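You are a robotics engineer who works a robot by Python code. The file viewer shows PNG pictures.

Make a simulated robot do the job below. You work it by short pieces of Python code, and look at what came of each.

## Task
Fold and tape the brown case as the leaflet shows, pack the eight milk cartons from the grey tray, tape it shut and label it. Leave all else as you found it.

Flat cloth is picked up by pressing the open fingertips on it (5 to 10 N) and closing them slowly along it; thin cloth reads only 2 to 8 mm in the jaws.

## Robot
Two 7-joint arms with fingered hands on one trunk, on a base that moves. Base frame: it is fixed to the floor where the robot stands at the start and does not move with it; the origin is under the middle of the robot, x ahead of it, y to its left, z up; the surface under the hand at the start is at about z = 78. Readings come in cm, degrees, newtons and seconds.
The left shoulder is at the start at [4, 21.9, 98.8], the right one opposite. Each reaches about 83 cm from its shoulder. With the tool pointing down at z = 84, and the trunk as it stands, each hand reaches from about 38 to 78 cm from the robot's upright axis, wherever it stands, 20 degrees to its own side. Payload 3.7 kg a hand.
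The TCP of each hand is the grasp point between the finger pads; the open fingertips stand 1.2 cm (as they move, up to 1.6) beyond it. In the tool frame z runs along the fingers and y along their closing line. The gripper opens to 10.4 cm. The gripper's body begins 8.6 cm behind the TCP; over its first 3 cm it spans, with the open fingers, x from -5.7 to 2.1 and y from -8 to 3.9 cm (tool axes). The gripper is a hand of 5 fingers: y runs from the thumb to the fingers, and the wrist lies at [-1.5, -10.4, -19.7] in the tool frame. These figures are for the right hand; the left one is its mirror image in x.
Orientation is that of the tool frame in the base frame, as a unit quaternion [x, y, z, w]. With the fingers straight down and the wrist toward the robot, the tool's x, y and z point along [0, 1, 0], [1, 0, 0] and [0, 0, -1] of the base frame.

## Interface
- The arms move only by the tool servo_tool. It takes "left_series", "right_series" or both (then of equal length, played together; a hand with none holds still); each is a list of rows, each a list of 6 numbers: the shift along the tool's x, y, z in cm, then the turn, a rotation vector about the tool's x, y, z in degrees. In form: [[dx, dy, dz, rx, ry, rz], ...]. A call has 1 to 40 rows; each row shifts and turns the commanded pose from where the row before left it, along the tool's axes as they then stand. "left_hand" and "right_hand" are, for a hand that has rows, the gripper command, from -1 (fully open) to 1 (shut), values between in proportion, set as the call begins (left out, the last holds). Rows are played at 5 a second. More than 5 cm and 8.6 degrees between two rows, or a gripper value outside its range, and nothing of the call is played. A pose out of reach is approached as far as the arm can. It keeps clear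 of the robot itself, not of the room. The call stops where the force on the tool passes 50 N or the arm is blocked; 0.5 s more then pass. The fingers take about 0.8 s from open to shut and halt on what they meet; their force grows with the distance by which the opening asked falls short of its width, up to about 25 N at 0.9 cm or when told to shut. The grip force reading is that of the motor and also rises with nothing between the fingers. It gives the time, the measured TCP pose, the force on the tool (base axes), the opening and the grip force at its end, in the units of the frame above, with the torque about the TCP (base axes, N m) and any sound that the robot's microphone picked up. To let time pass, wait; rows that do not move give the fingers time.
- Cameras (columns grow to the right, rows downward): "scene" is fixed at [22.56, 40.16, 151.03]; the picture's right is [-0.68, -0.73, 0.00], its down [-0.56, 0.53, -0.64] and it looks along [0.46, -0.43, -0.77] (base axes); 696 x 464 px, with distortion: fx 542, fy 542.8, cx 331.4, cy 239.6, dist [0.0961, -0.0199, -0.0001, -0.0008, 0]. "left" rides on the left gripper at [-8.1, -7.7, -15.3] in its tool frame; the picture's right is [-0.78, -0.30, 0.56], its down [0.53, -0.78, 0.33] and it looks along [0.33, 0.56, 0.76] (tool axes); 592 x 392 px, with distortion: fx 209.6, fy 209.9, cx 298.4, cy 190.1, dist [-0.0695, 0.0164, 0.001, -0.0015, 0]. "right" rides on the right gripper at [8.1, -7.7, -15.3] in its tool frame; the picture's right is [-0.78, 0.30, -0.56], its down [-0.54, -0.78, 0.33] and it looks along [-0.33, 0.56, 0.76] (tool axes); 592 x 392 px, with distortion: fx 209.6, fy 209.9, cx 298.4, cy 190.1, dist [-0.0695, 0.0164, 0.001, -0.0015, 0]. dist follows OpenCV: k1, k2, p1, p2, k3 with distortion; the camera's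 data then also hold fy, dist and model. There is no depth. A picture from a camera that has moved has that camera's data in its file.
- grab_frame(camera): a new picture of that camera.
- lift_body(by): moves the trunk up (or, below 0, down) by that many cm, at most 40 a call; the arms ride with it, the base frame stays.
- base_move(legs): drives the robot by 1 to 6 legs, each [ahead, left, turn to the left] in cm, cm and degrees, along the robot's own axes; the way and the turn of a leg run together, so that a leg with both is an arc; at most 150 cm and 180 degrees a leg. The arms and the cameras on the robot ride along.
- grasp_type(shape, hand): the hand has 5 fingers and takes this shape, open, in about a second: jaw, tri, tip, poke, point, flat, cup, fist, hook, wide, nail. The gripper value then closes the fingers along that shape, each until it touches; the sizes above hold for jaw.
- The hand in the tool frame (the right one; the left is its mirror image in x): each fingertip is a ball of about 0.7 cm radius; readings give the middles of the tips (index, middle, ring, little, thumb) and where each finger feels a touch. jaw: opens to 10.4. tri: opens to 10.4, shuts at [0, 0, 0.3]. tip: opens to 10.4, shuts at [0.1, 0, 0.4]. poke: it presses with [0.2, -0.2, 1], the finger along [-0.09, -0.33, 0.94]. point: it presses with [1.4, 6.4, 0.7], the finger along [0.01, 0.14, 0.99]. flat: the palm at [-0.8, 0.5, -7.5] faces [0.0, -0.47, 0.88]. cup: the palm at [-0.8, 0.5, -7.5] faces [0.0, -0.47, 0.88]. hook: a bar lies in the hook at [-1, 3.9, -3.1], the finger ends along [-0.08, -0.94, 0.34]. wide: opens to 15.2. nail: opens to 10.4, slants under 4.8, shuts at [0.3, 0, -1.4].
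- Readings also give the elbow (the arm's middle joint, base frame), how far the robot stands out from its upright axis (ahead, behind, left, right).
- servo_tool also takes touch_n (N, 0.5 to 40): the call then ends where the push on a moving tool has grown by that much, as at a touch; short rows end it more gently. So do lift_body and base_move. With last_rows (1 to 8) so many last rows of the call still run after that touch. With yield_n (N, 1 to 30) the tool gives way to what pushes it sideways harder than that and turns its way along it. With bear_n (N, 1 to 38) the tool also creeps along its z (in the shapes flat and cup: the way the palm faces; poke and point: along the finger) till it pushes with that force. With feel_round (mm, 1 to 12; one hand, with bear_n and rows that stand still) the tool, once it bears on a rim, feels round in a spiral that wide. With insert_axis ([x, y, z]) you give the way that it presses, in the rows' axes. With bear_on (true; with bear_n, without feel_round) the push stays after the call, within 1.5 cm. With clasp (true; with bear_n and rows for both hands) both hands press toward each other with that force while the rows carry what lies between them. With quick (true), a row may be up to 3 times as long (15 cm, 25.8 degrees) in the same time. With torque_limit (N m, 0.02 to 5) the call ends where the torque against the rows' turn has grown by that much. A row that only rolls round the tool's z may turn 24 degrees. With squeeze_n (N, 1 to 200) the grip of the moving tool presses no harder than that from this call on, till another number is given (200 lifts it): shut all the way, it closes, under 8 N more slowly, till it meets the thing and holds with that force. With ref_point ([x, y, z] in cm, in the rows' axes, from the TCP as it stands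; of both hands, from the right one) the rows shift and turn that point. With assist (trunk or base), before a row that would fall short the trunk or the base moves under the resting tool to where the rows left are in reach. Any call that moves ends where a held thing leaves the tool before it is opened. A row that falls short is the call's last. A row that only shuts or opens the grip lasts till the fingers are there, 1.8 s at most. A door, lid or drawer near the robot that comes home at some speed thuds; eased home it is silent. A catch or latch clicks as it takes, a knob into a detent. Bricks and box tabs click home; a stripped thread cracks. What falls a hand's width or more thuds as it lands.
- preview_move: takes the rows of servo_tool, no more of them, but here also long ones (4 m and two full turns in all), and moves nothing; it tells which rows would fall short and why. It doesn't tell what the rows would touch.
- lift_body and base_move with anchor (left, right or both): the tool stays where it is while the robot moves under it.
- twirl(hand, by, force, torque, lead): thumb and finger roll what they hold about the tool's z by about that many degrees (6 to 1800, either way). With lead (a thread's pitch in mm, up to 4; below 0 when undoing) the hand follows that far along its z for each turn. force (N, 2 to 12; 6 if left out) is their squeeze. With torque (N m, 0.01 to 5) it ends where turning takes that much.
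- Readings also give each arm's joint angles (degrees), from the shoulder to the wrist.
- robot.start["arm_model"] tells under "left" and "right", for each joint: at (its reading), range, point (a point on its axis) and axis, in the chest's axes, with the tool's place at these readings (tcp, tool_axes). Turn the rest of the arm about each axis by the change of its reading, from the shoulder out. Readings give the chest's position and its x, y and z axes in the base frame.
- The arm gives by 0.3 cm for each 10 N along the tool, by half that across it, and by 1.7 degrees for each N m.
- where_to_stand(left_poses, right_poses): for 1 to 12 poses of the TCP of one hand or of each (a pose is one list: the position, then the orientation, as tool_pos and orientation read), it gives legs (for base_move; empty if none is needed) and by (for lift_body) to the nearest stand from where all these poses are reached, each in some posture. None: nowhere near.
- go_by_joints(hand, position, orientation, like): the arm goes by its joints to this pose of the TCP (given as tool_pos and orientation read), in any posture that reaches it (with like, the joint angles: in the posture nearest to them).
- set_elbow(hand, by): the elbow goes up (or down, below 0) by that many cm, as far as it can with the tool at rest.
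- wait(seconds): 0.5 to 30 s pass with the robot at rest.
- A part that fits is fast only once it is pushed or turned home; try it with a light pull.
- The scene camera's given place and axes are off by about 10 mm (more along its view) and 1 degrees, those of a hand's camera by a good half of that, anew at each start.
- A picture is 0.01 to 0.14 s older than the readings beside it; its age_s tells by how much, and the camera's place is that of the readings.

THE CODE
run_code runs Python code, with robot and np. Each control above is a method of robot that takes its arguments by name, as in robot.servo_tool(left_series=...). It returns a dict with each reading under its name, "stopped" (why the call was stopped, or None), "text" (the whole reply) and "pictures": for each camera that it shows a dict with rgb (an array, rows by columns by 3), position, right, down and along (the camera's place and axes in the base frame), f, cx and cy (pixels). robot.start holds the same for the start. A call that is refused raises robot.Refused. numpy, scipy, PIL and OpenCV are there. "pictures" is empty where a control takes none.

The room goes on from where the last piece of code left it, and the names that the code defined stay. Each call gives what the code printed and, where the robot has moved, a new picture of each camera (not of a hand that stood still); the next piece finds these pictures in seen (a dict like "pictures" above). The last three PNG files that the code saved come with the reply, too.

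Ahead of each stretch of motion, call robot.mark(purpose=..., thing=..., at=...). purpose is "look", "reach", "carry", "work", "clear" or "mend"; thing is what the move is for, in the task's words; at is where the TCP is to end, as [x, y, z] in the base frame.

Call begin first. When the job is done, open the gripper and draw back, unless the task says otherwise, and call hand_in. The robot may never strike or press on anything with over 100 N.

Request:
begin()

```text
The code runs in /workdir/runs/start0.
time: 0.0
left_tool_pos: [48.7, 31.4, 90.75]
left_orientation: [0.707, 0.707, -0.001, 0.001]
left_wrist_force: [-0.1, 0.4, 0.4]
left_torque: [0.02, -0.03, -0.01]
left_finger_gap: 10.35
left_grip_force: 0.1
left_shape: jaw
left_fingertips: [[-0.64, 5.76, 0.27], [1.07, 5.9, 0.37], [2.82, 6.05, 0.0], [4.34, 5.7, -1.92], [-0.03, -5.92, 0.19]]
left_joint angles: [60.2, 53.7, -25.0, 111.4, 59.6, -103.8, 32.9]
left_elbow: [21.99, 46.76, 90.61]
right_tool_pos: [49.93, -12.23, 90.87]
right_orientation: [0.707, 0.707, -0.001, -0.001]
right_wrist_force: [1.2, 0.1, -1.5]
right_torque: [0.01, -0.02, -0.04]
right_finger_gap: 10.37
right_grip_force: 0.2
right_shape: jaw
right_fingertips: [[0.6, 5.81, 0.25], [-1.06, 5.89, 0.4], [-2.77, 5.93, 0.03], [-4.28, 5.74, -1.87], [0.0, -5.88, 0.25]]
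right_joint angles: [87.3, 35.8, -63.4, 110.5, -119.4, 101.0, -115.7]
right_elbow: [30.88, -39.12, 98.67]
trunk travel left (down, up): [-22.5, 24.6]
robot x, y, heading: [0.42, -0.07, -0.1]
stands out: [57.5, 42.8, 55.0, 46.2]
chest position: [0.15, 0.06, 98.76]
chest axes: [[1.0, 0.0, -0.0015], [0.0, 1.0, -0.0008], [0.0015, 0.0008, 1.0]]
at 0 s; pictures: scene, right, left
```

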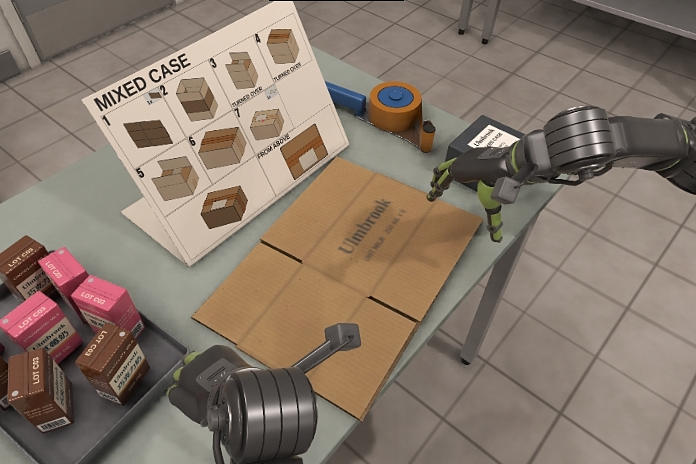

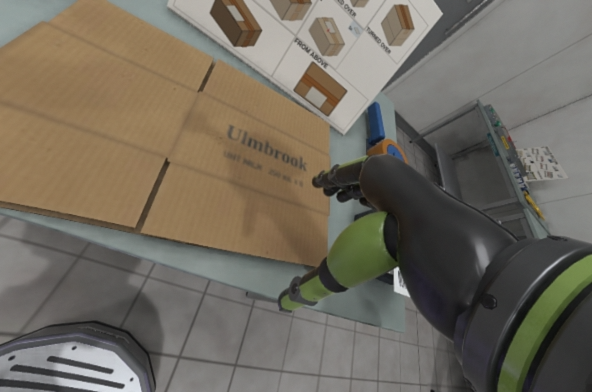

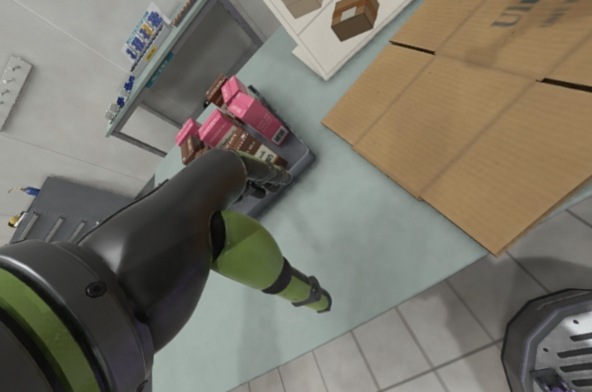

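```python
import cv2, os
from PIL import Image
print(robot.start.keys())
P=robot.start['pictures']
for k,v in P.items():
    print(k,{a:(b if a!='rgb' else b.shape) for a,b in v.items()})
print(robot.start['arm_model'])
def crop(img,x0,y0,x1,y1,s,name):
    im=cv2.resize(img[y0:y1,x0:x1],None,fx=s,fy=s,interpolation=cv2.INTER_CUBIC)
    Image.fromarray(im).save(name)
sc=P['scene']['rgb']
crop(sc,70,0,360,270,4,'a.png')
crop(sc,310,60,570,250,4,'b.png')
crop(sc,0,220,220,464,4,'c.png')
print(os.getcwd())
```

```text
dict_keys(['stopped', 'text', 'time', 'left_tool_pos', 'left_orientation', 'left_wrist_force', 'left_torque', 'left_finger_gap', 'left_grip_force', 'left_shape', 'left_fingertips', 'left_joint angles', 'left_elbow', 'right_tool_pos', 'right_orientation', 'right_wrist_force', 'right_torque', 'right_finger_gap', 'right_grip_force', 'right_shape', 'right_fingertips', 'right_joint angles', 'right_elbow', 'trunk travel left (down, up)', 'robot x, y, heading', 'stands out', 'chest position', 'chest axes', 'pictures', 'arm_model'])
scene {'position': array([ 22.56,  40.16, 151.03]), 'right': array([-0.6844, -0.7291,  0.    ]), 'down': array([-0.5631,  0.5286, -0.6352]), 'along': array([ 0.4631, -0.4347, -0.7724]), 'f': 542.0, 'cx': 331.4, 'cy': 239.6, 'fy': 542.8, 'dist': array([ 0.0961, -0.0199, -0.0001, -0.0008,  0.    ]), 'model': 'radial', 'age_s': 0.041, 'rgb': (464, 696, 3)}
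right {'position': array([ 42.29,  -4.18, 106.02]), 'right': array([ 0.2961, -0.7757,  0.5572]), 'down': array([-0.7772, -0.5348, -0.3314]), 'along': array([ 0.5552, -0.335 , -0.7613]), 'f': 209.6, 'cx': 298.4, 'cy': 190.1, 'fy': 209.9, 'dist': array([-0.0695,  0.0164,  0.001 , -0.0015,  0.    ]), 'model': 'radial', 'age_s': 0.04, 'rgb': (392, 592, 3)}
left {'position': array([ 41.06,  23.27, 106.  ]), 'right': array([-0.2962, -0.7767, -0.5559]), 'down': array([-0.7778,  0.5339, -0.3315]), 'along': array([ 0.5543,  0.3342, -0.7623]), 'f': 209.6, 'cx': 298.4, 'cy': 190.1, 'fy': 209.9, 'dist': array([-0.0695,  0.0164,  0.001 , -0.0015,  0.    ]), 'model': 'radial', 'age_s': 0.025, 'rgb': (392, 592, 3)}
{'left': {'at': [60.16, 53.71, -24.98, 111.41, 59.62, -103.81, 32.86], 'range': [[-66.0, 170.0], [-23.0, 147.0], [-147.0, 147.0], [2.0, 144.0], [-164.0, 164.0], [-115.0, 115.0], [-172.0, 172.0]], 'point': [[3.85, 14.99, 0.08], [3.85, 21.84, 0.08], [8.74, 29.51, -2.71], [21.64, 46.91, -7.98], [27.89, 43.29, -1.68], [37.97, 32.79, 11.9], [41.29, 32.79, 7.51]], 'axis': [[0.0, -1.0, -0.0008], [0.4963, -0.0007, 0.8682], [-0.5139, -0.8062, 0.2931], [0.4247, -0.536, -0.7296], [-0.5064, 0.5274, -0.6822], [-0.4326, -0.8397, -0.3281], [-0.6035, -0.0006, 0.7973]], 'slides': [False, False, False, False, False, False, False], 'tcp': [48.45, 31.3, -7.8], 'tool_axes': [[0.0, 1.0, 0.0007], [1.0, 0.0, 0.0022], [0.0022, 0.0007, -1.0]]}, 'right': {'at': [87.33, 35.79, -63.42, 110.5, -119.4, 101.01, -115.72], 'range': [[-66.0, 170.0], [-23.0, 147.0], [-147.0, 147.0], [2.0, 144.0], [-164.0, 164.0], [-115.0, 115.0], [-172.0, 172.0]], 'point': [[3.85, -15.14, 0.05], [3.85, -21.99, 0.05], [11.56, -27.55, -0.3], [30.64, -39.09, -0.28], [34.64, -31.39, 3.79], [39.11, -13.79, 11.95], [42.43, -13.79, 7.57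]], 'axis': [[0.0, -1.0, -0.0008], [-0.0451, 0.0008, -0.999], [0.8104, -0.5847, -0.0371], [-0.221, -0.3636, 0.905], [0.2245, 0.884, 0.41], [-0.7184, 0.4344, -0.5433], [0.6034, 0.0006, -0.7974]], 'slides': [False, False, False, False, False, False, False], 'tcp': [49.6, -12.28, -7.75], 'tool_axes': [[0.0, 1.0, 0.0008], [1.0, 0.0, 0.002], [0.002, 0.0008, -1.0]]}}
/workdir/runs/start0
at 0 s; pictures: a.png, b.png, c.png
```

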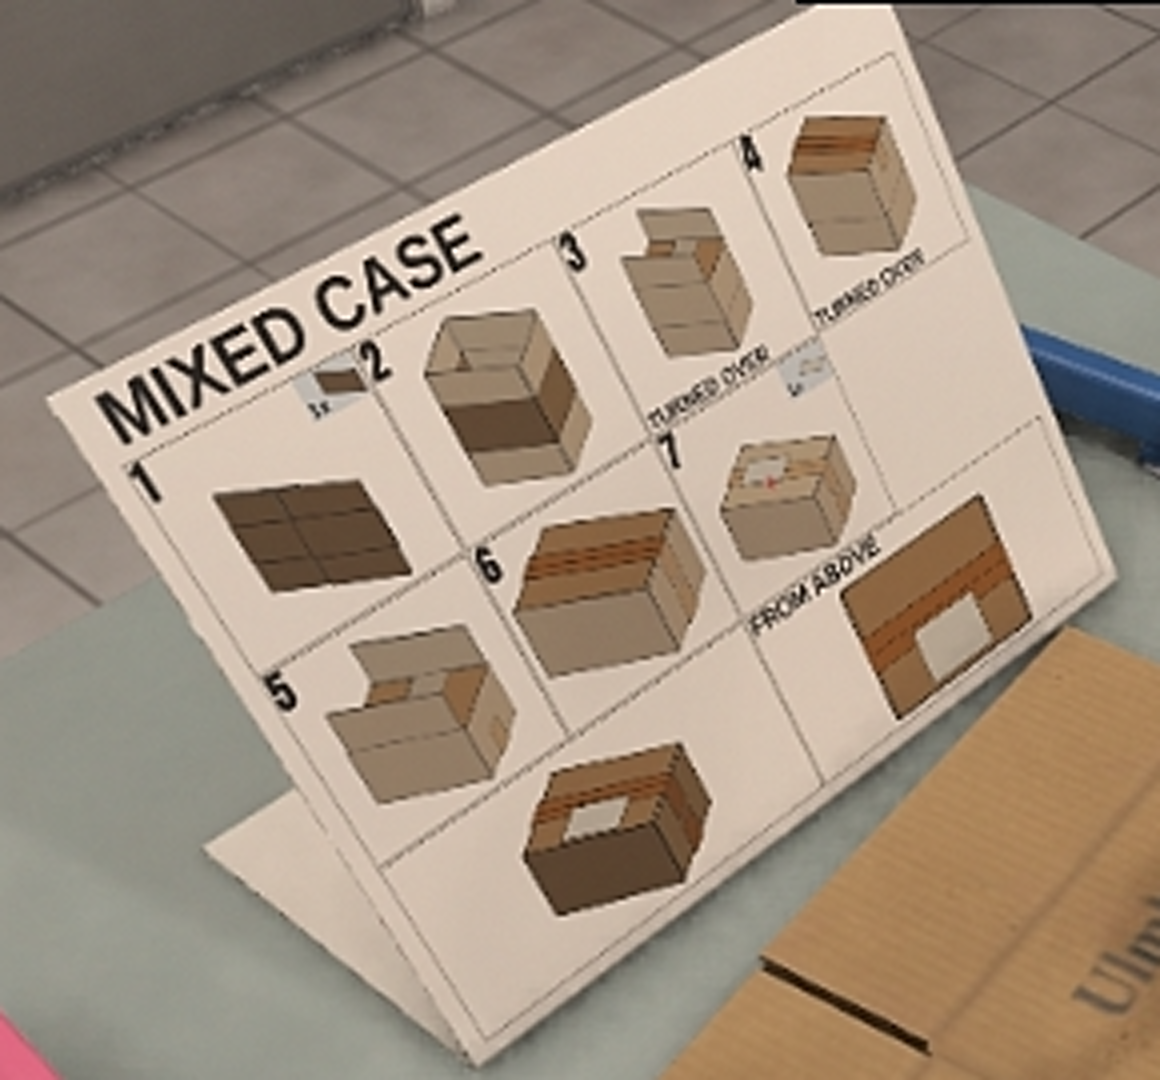

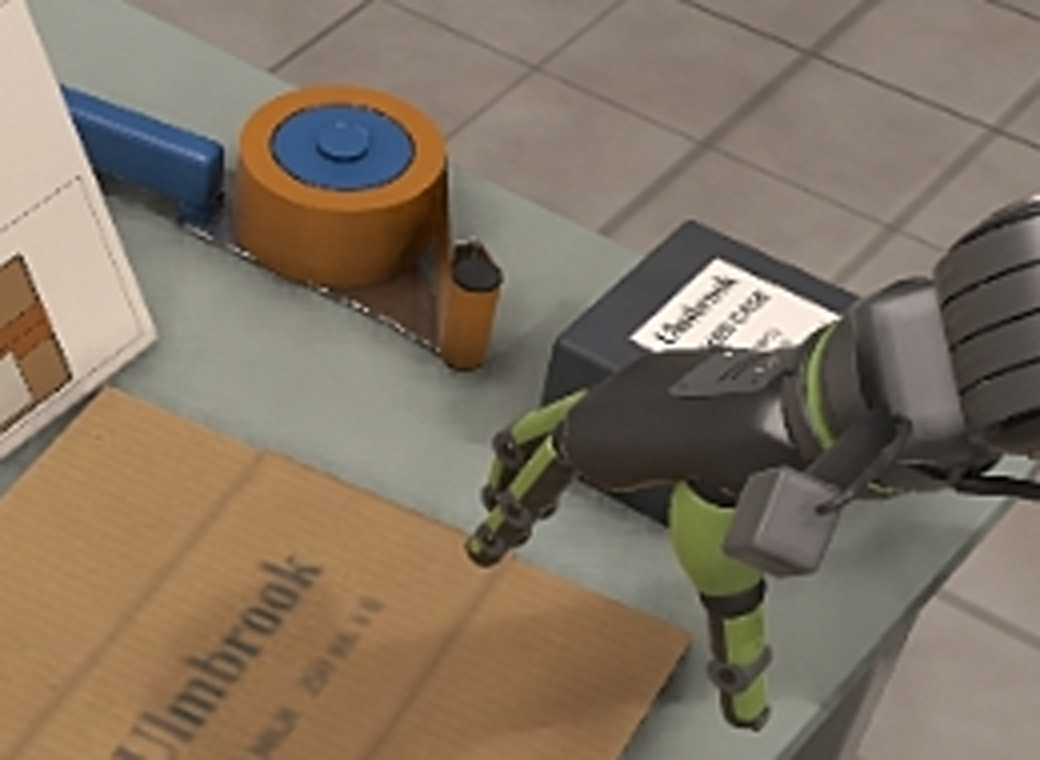

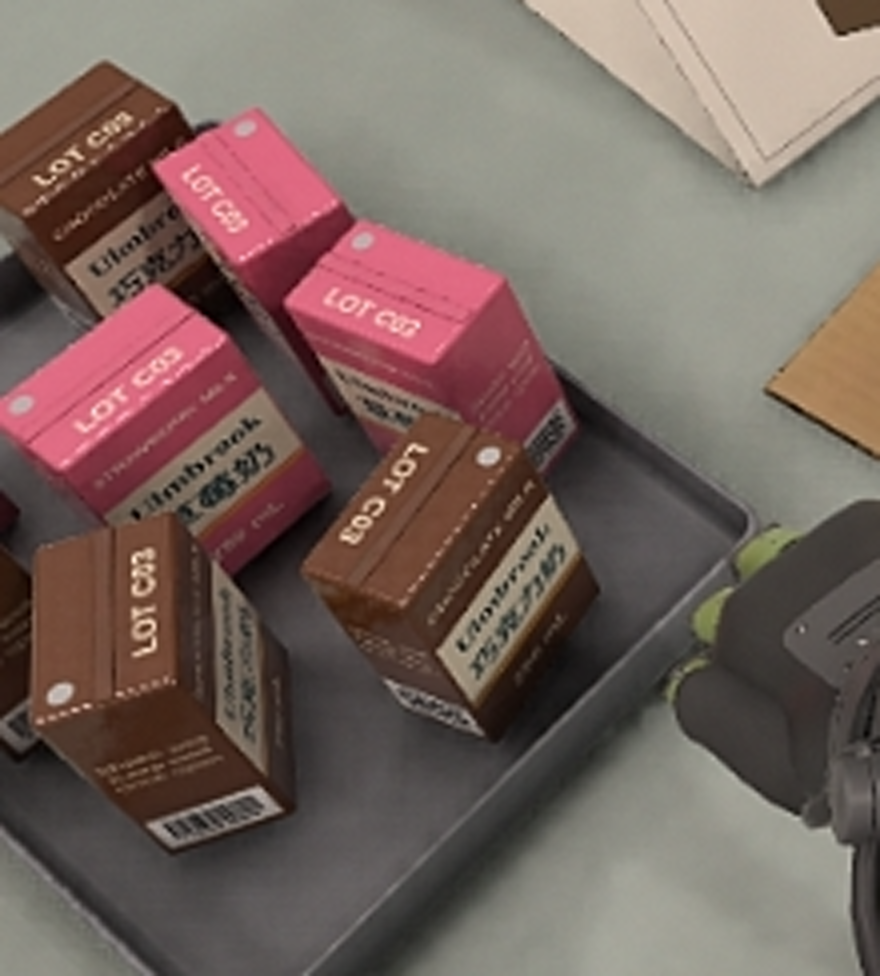

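```python
from scipy.spatial.transform import Rotation as Rot
def K_of(c): return np.array([[c['f'],0,c['cx']],[0,c.get('fy',c['f']),c['cy']],[0,0,1.]])
def Rc(c): return np.array([c['right'],c['down'],c['along']])
def ray(c,u,v):
    p=cv2.undistortPointsIter(np.array([[[u,v]]],float),K_of(c),np.array(c['dist'],float),None,None,(cv2.TERM_CRITERIA_COUNT|cv2.TERM_CRITERIA_EPS,50,1e-9))[0,0]
    d=Rc(c).T@np.array([p[0],p[1],1.]); return d/np.linalg.norm(d)
def onz(c,u,v,z):
    d=ray(c,u,v); o=np.array(c['position']); return o+d*(z-o[2])/d[2]
def onplane(c,u,v,p0,n):
    d=ray(c,u,v); o=np.array(c['position']); n=np.array(n,float); return o+d*(np.dot(np.array(p0)-o,n))/np.dot(d,n)
def proj(c,X):
    X=np.atleast_2d(np.array(X,float)); q=(X-np.array(c['position']))@Rc(c).T
    x=q[:,0]/q[:,2]; y=q[:,1]/q[:,2]; k1,k2,p1,p2,k3=c['dist']; r2=x*x+y*y
    f=1+k1*r2+k2*r2**2+k3*r2**3
    xd=x*f+2*p1*x*y+p2*(r2+2*x*x); yd=y*f+p1*(r2+2*y*y)+2*p2*x*y
    u=c['f']*xd+c['cx']; v=c.get('fy',c['f'])*yd+c['cy']
    bad=(q[:,2]<=0)|(r2>4.5)
    u[bad]=-1e4; v[bad]=-1e4
    return np.stack([u,v],1)
def tri(obs):
    A=np.zeros((3,3)); b=np.zeros(3)
    for c,u,v in obs:
        d=ray(c,u,v); M=np.eye(3)-np.outer(d,d); A+=M; b+=M@np.array(c['position'])
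    X=np.linalg.solve(A,b)
    res=[np.linalg.norm(np.cross(X-np.array(c['position']),ray(c,u,v))) for c,u,v in obs]
    return X,res
def grab(cam,n=4):
    ims=[]
    for i in range(n):
        r=robot.grab_frame(camera=cam); c=r['pictures'][cam]; ims.append(c['rgb'].astype(np.float32))
    c=dict(c); c['rgb']=np.clip(np.mean(ims,0),0,255).astype(np.uint8); return c
def topview(c,z,x0,x1,y0,y1,s,name=None,grid=5):
    # image: up = +x, left=+y
    H=int((x1-x0)*s); W=int((y1-y0)*s)
    xs=x1-(np.arange(H)+.5)/s; ys=y1-(np.arange(W)+.5)/s
    X,Y=np.meshgrid(xs,ys,indexing='ij')
    uv=proj(c,np.stack([X.ravel(),Y.ravel(),np.full(X.size,z)],1)).reshape(H,W,2).astype(np.float32)
    im=cv2.remap(c['rgb'],uv[...,0],uv[...,1],cv2.INTER_CUBIC)
    if grid:
        ov=im.copy()
        for x in range(int(np.ceil(x0/grid)*grid),int(x1)+1,grid):
            r=int((x1-x)*s); cv2.line(ov,(0,r),(W,r),(0,255,255),1); cv2.putText(im,str(x),(2,r-2),0,0.45,(255,255,0),1);cv2.putText(ov,str(x),(2,r-2),0,0.45,(255,255,0),1)
        for y in range(int(np.ceil(y0/grid)*grid),int(y1)+1,grid):
            cc=int((y1-y)*s); cv2.line(ov,(cc,0),(cc,H),(0,255,255),1); cv2.putText(im,str(y),(cc+2,12),0,0.45,(255,255,0),1);cv2.putText(ov,str(y),(cc+2,12),0,0.45,(255,255,0),1)
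        im=cv2.addWeighted(im,0.7,ov,0.3,0)
    if name: Image.fromarray(im).save(name)
    return im
def cropg(img,x0,y0,x1,y1,s,name,step=10):
    im=cv2.resize(img[y0:y1,x0:x1],None,fx=s,fy=s,interpolation=cv2.INTER_CUBIC)
    H,W=im.shape[:2]
    for x in range(int(np.ceil(x0/step)*step),x1,step):
        cc=int((x-x0+.5)*s); cv2.line(im,(cc,0),(cc,8),(255,255,0),1); cv2.line(im,(cc,H-8),(cc,H),(255,255,0),1)
        if x%(2*step)==0: cv2.putText(im,str(x),(cc-12,20),0,0.4,(255,255,0),1)
        for y in range(int(np.ceil(y0/step)*step),y1,step):
            if x%(2*step)==0 and y%(2*step)==0: cv2.circle(im,(cc,int((y-y0+.5)*s)),1,(0,255,255),-1)
    for y in range(int(np.ceil(y0/step)*step),y1,step):
        r=int((y-y0+.5)*s); cv2.line(im,(0,r),(8,r),(255,255,0),1)
        if y%(2*step)==0: cv2.putText(im,str(y),(10,r+4),0,0.4,(255,255,0),1)
    if name: Image.fromarray(im).save(name)
    return im
S0=grab('scene',8); R0=grab('right',6); L0=grab('left',6)
print(robot.grab_frame(camera='scene').get('time'))
src=np.float32([[82,99.5],[291,-6],[349,144.5],[189.5,266.5]])
dst=np.float32([[0,0],[1400,0],[1400,1000],[0,1000]])
Hm=cv2.getPerspectiveTransform(src,dst)
Image.fromarray(cv2.warpPerspective(S0['rgb'],Hm,(1400,1000),flags=cv2.INTER_LANCZOS4)).save('a.png')
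topview(S0,78,30,100,-50,60,12,'b.png')
cropg(R0['rgb'],150,0,450,200,4,'c.png')
```

```text
None
at 0 s; pictures: a.png, b.png, c.png
```

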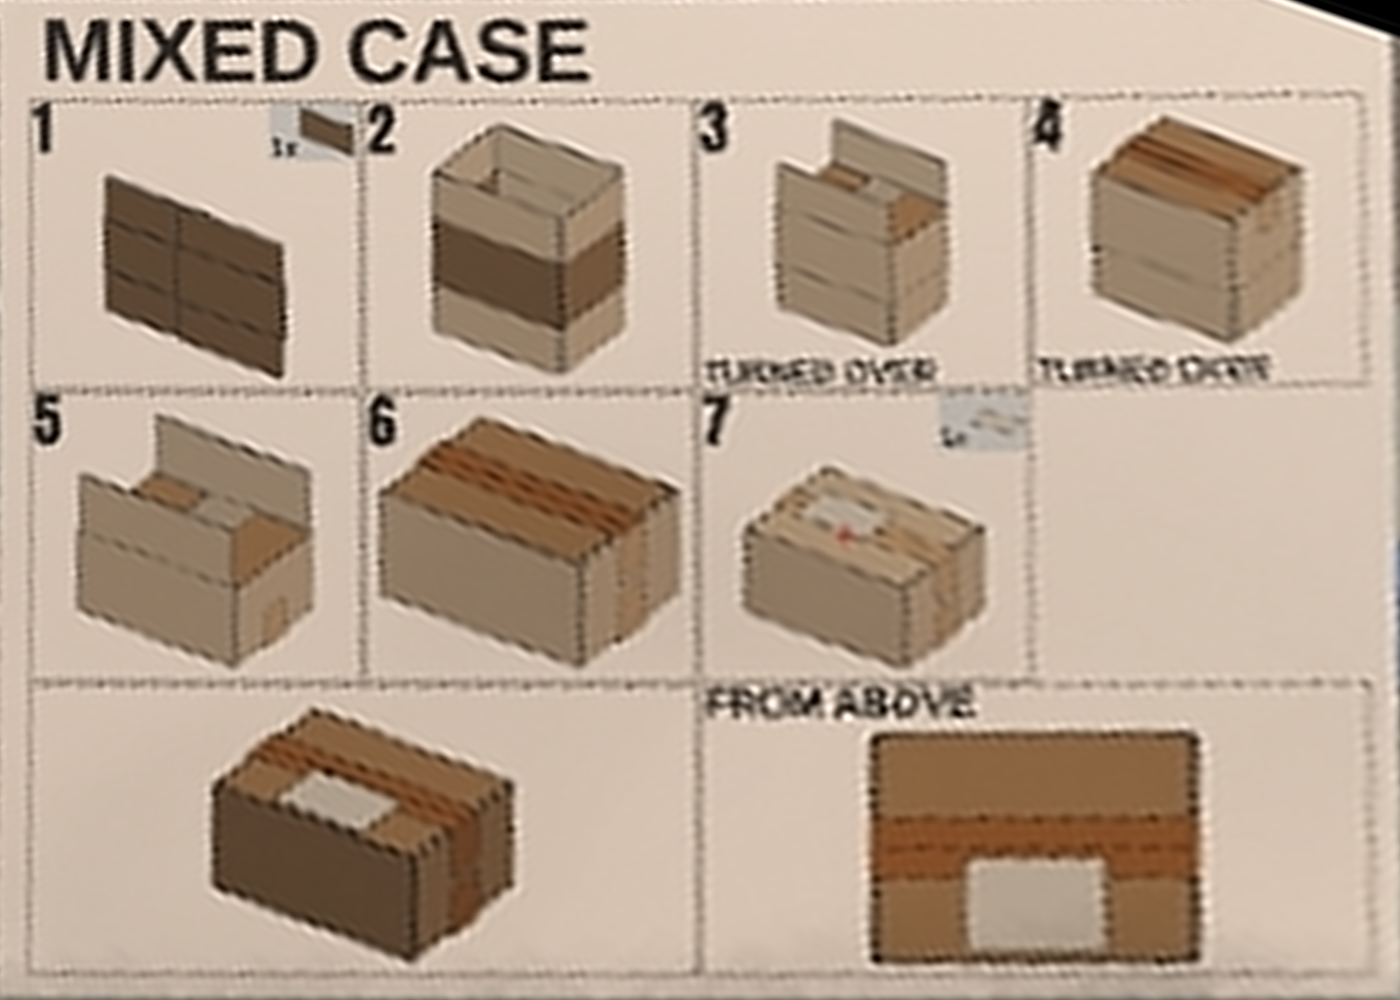

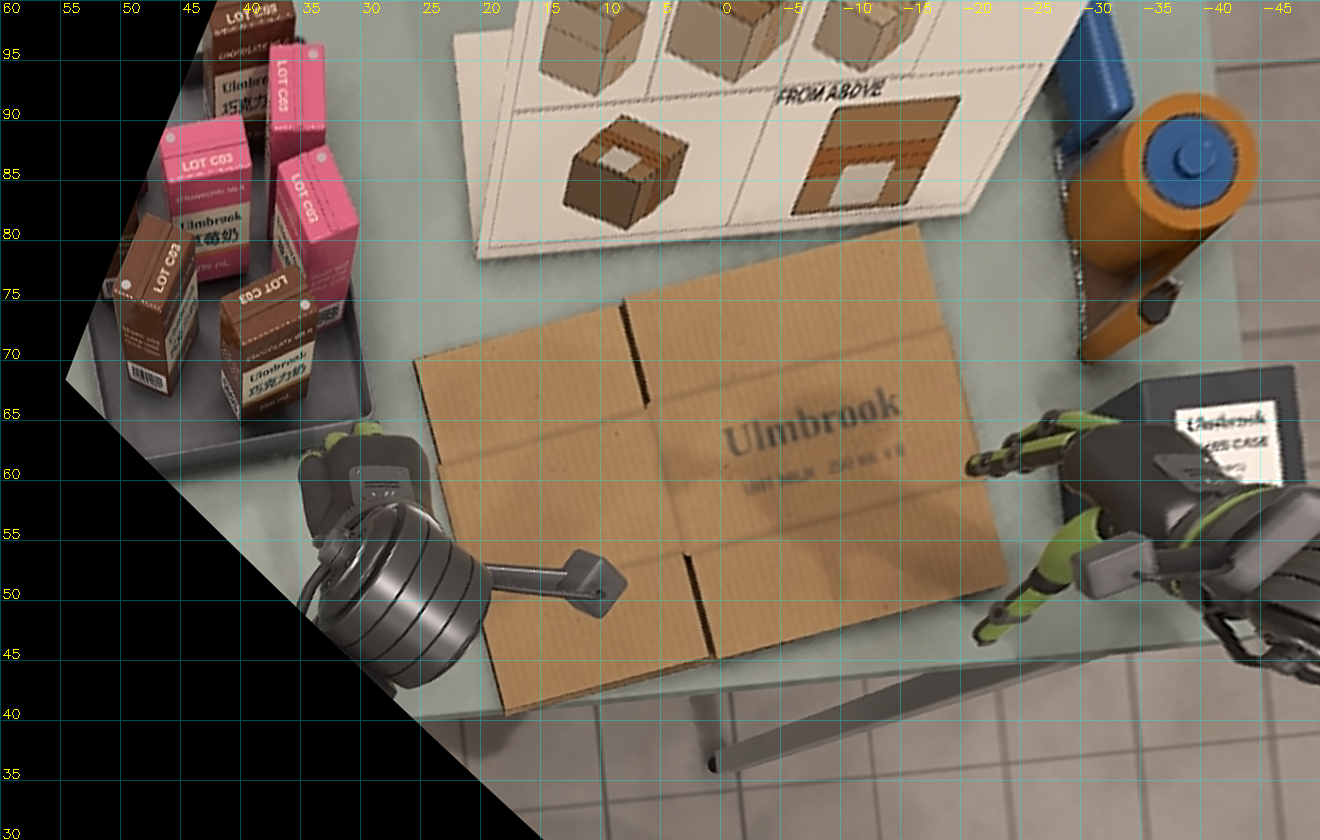

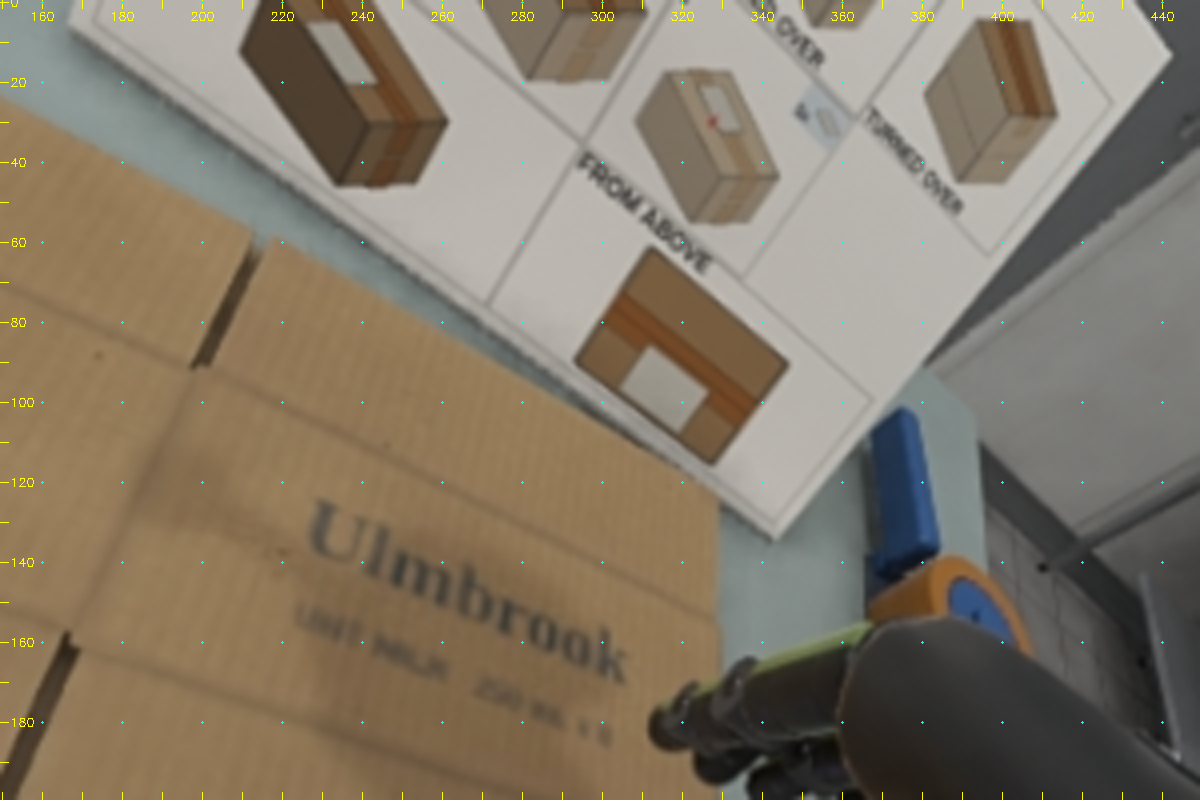

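```python
topview(R0,78.6,35,90,-45,35,14,'a.png')
topview(L0,78.6,35,95,-15,70,14,'b.png')
cropg(S0['rgb'],180,140,500,430,4,'c.png')
```

```text
at 0 s; pictures: a.png, b.png, c.png
```

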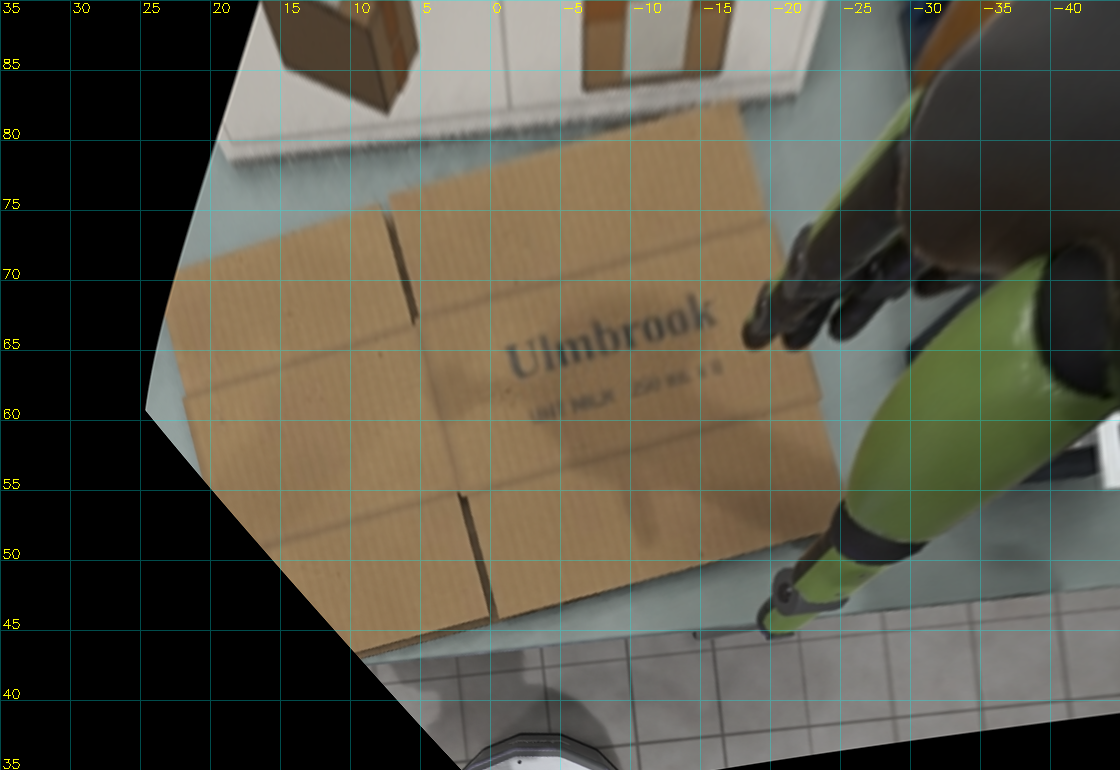

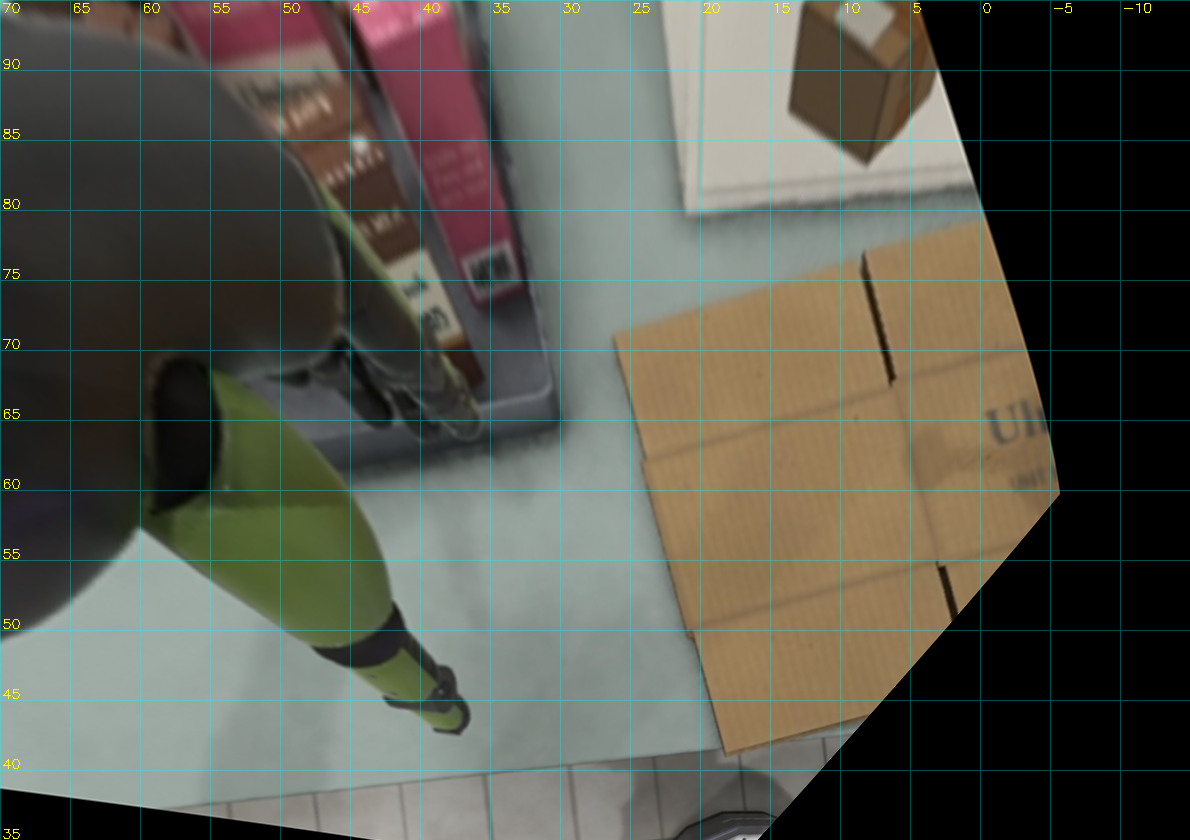

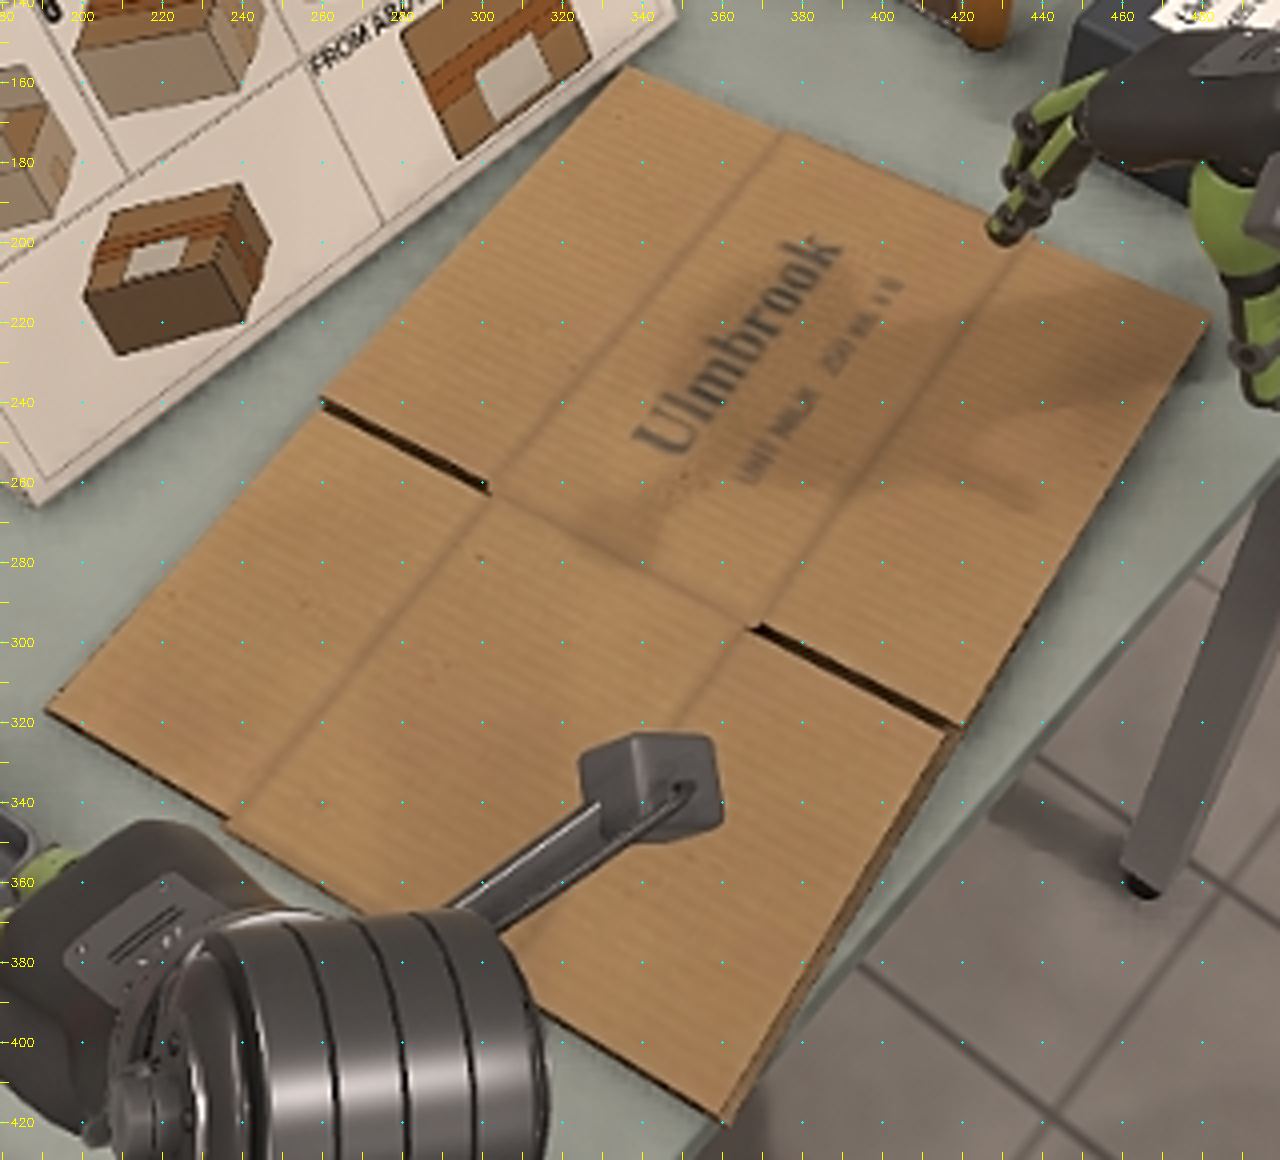

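```python
cropg(R0['rgb'],0,0,350,290,4,'a.png')
cropg(L0['rgb'],290,0,592,280,4,'b.png')
cropg(L0['rgb'],160,50,340,230,6,'c.png')
```

```text
at 0 s; pictures: a.png, b.png, c.png
```

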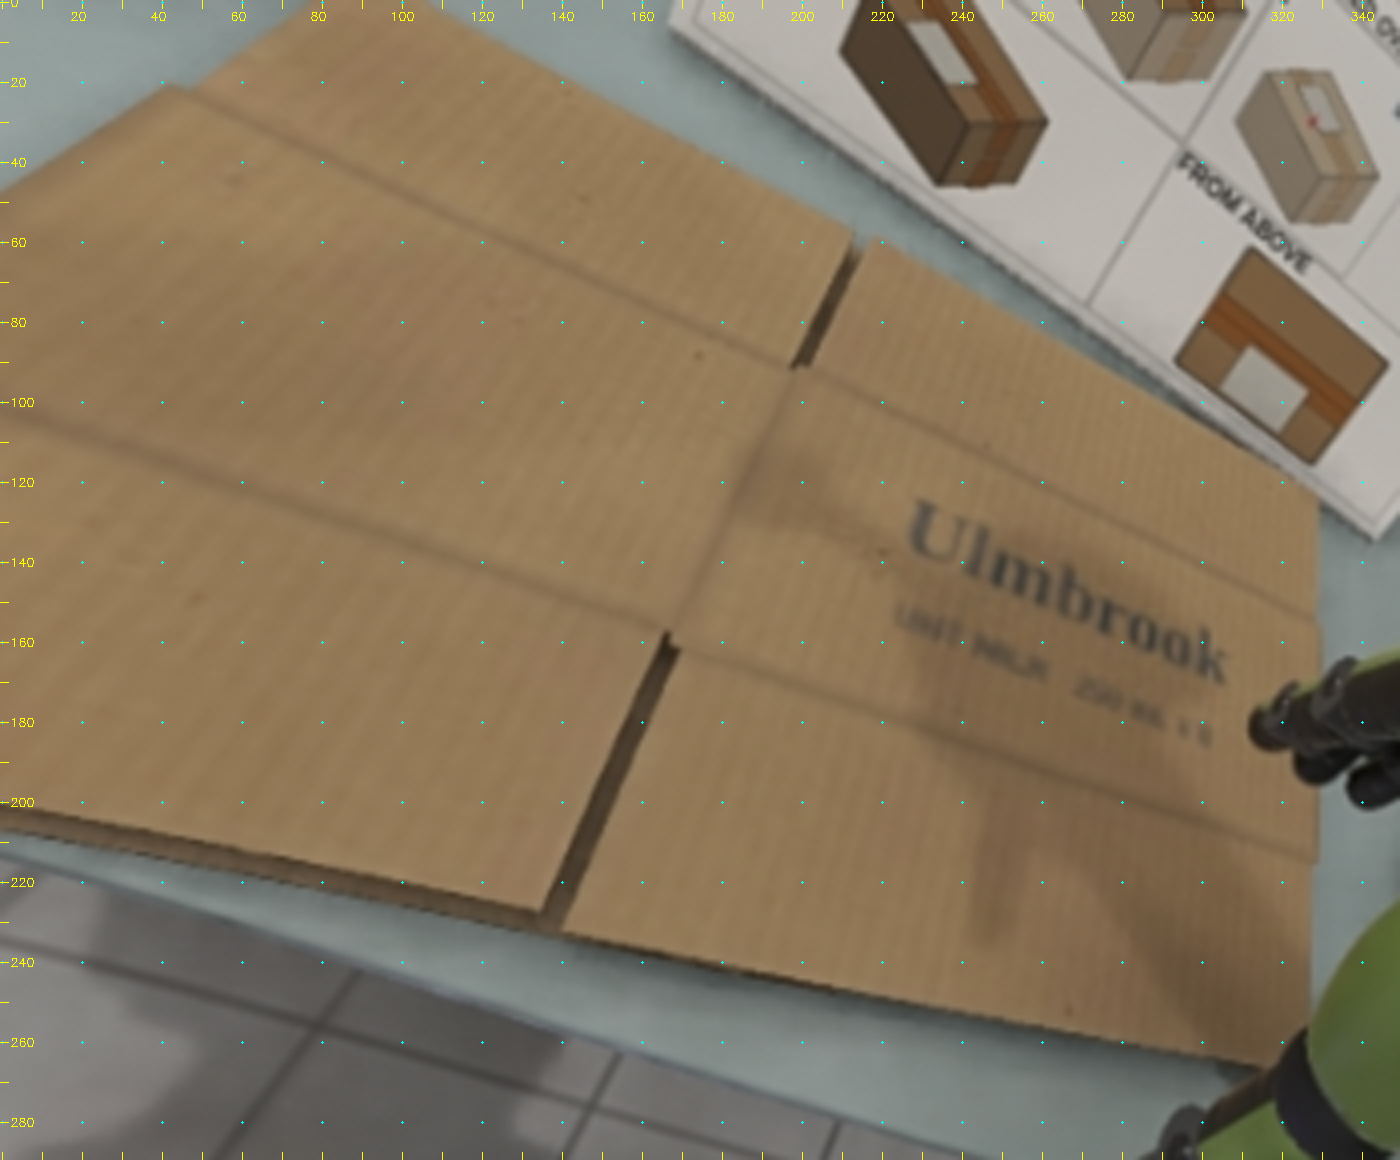

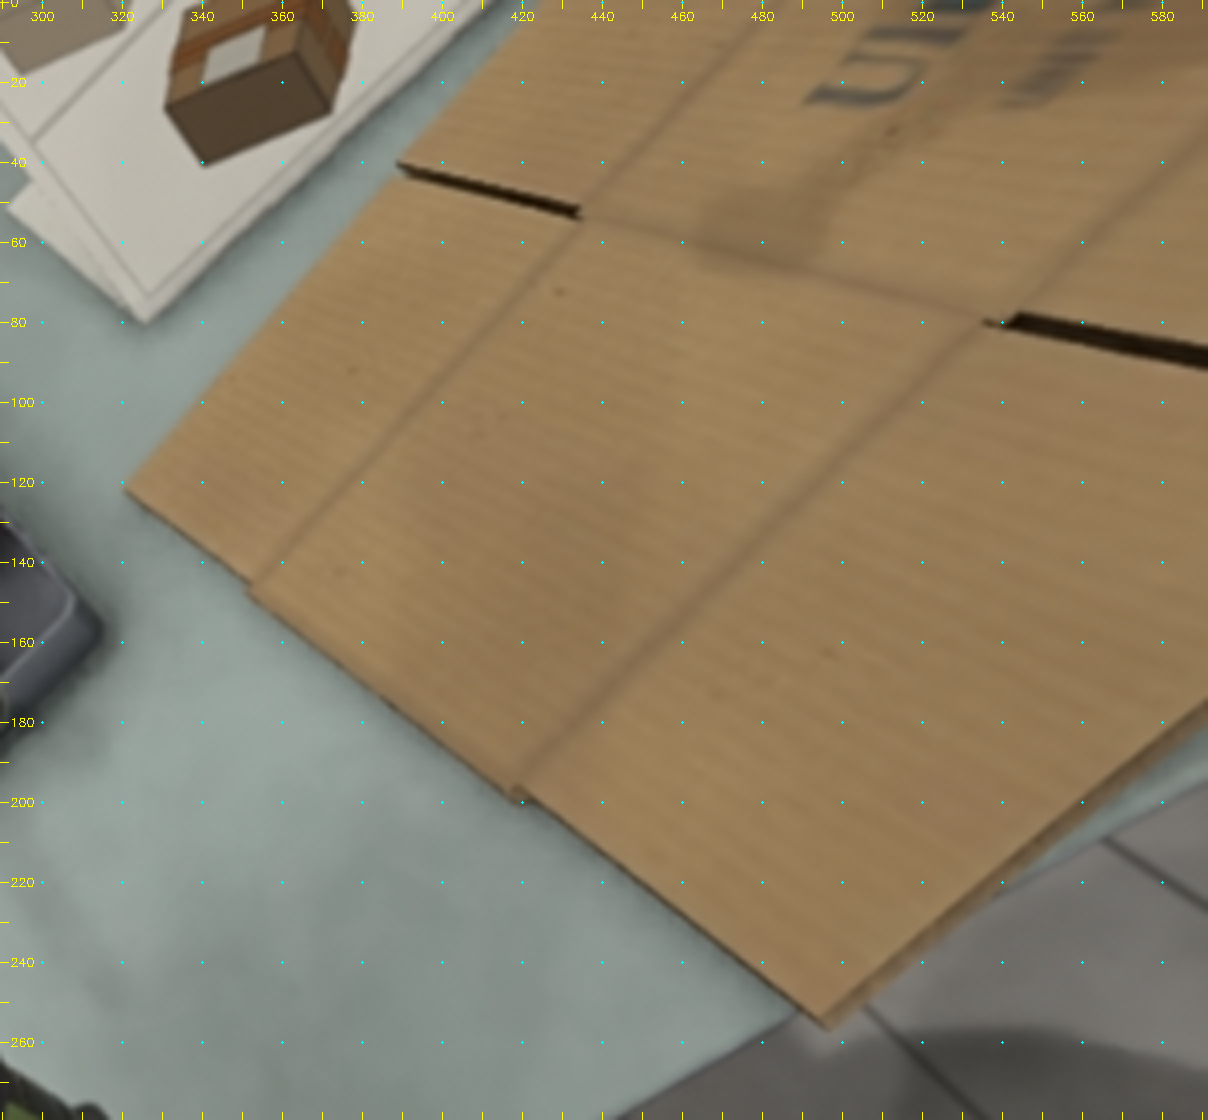

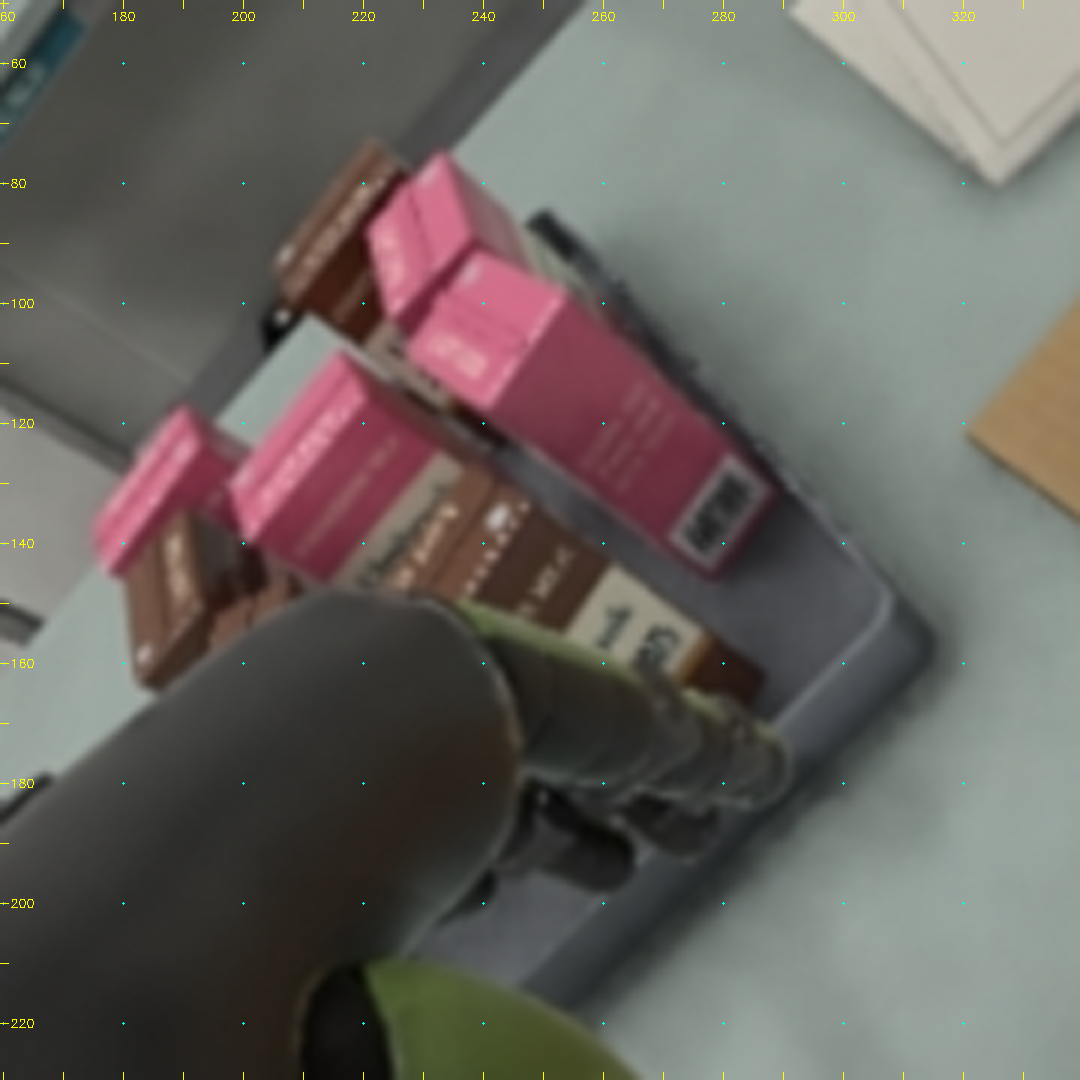

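```python
from scipy.optimize import least_squares
st=robot.start
def pose(r,h): return np.array(r[h+'_tool_pos'],float), Rot.from_quat(r[h+'_orientation']).as_matrix()
obsS={1:(299.75,278.75),2:(350.75,258.75),3:(301.75,263.25),4:(366.5,296.75),5:(260.25,238.75),6:(235,346),7:(191,316.5),8:(359.5,417.5),9:(336,156),10:(376.25,172),11:(188.75,266),12:(209,228.25),13:(419.5,321.5),14:(349.2,144.3),15:(455.25,255.75)}
obsR={1:(174,88.5),2:(220,137.5),3:(197.25,91.75),4:(166.25,157.25),5:(218.75,58.5),6:(41.5,20.75),9:(329.5,123.25),10:(329.75,155),11:(166.5,5.75),12:(209.25,12),13:(139,232.25),14:(343.5,134.75),15:(266.75,252.25)}
obsL={1:(429.5,72.25),2:(512.5,32.25),3:(435.25,54.5),4:(535,80),5:(388.5,40.25),6:(350.75,148.25),7:(320.5,121.5),8:(495.25,254),11:(325.5,80.5),12:(340.5,41)}
def tips(r,h):
    p,R=pose(r,h); return p+np.array(r[h+'_fingertips'])@R.T
for nm,c,h in (('S',S0,'right'),('R',R0,'right'),('L',L0,'left'),('S',S0,'left')):
    print(nm,h,proj(c,tips(st,h)).round(1).tolist())
def mk(c,pts,x0,y0,x1,y1,s,name,col=(255,0,0)):
    im=cropg(c['rgb'],x0,y0,x1,y1,s,None)
    for u,v in proj(c,pts):
        if abs(u)<5000: cv2.circle(im,(int((u-x0+.5)*s),int((v-y0+.5)*s)),3,col,-1)
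    if name: Image.fromarray(im).save(name)
    return im
mk(S0,tips(st,'right'),410,140,530,260,8,'a.png')
mk(R0,tips(st,'right'),260,160,380,330,6,'b.png')
mk(L0,tips(st,'left'),230,150,350,330,6,'c.png');
```

```text
S right [[428.2, 190.1], [434.6, 185.3], [441.9, 178.2], [451.0, 165.3], [493.0, 229.7]]
R right [[309.7, 177.0], [320.8, 185.6], [334.7, 192.7], [357.2, 195.9], [274.1, 297.9]]
L left [[287.2, 177.8], [275.4, 186.0], [261.1, 192.5], [238.6, 196.9], [322.1, 298.4]]
S left [[206.4, 369.4], [193.7, 378.3], [179.5, 385.9], [165.8, 389.7], [263.1, 445.4]]
at 0 s; pictures: a.png, b.png, c.png
```

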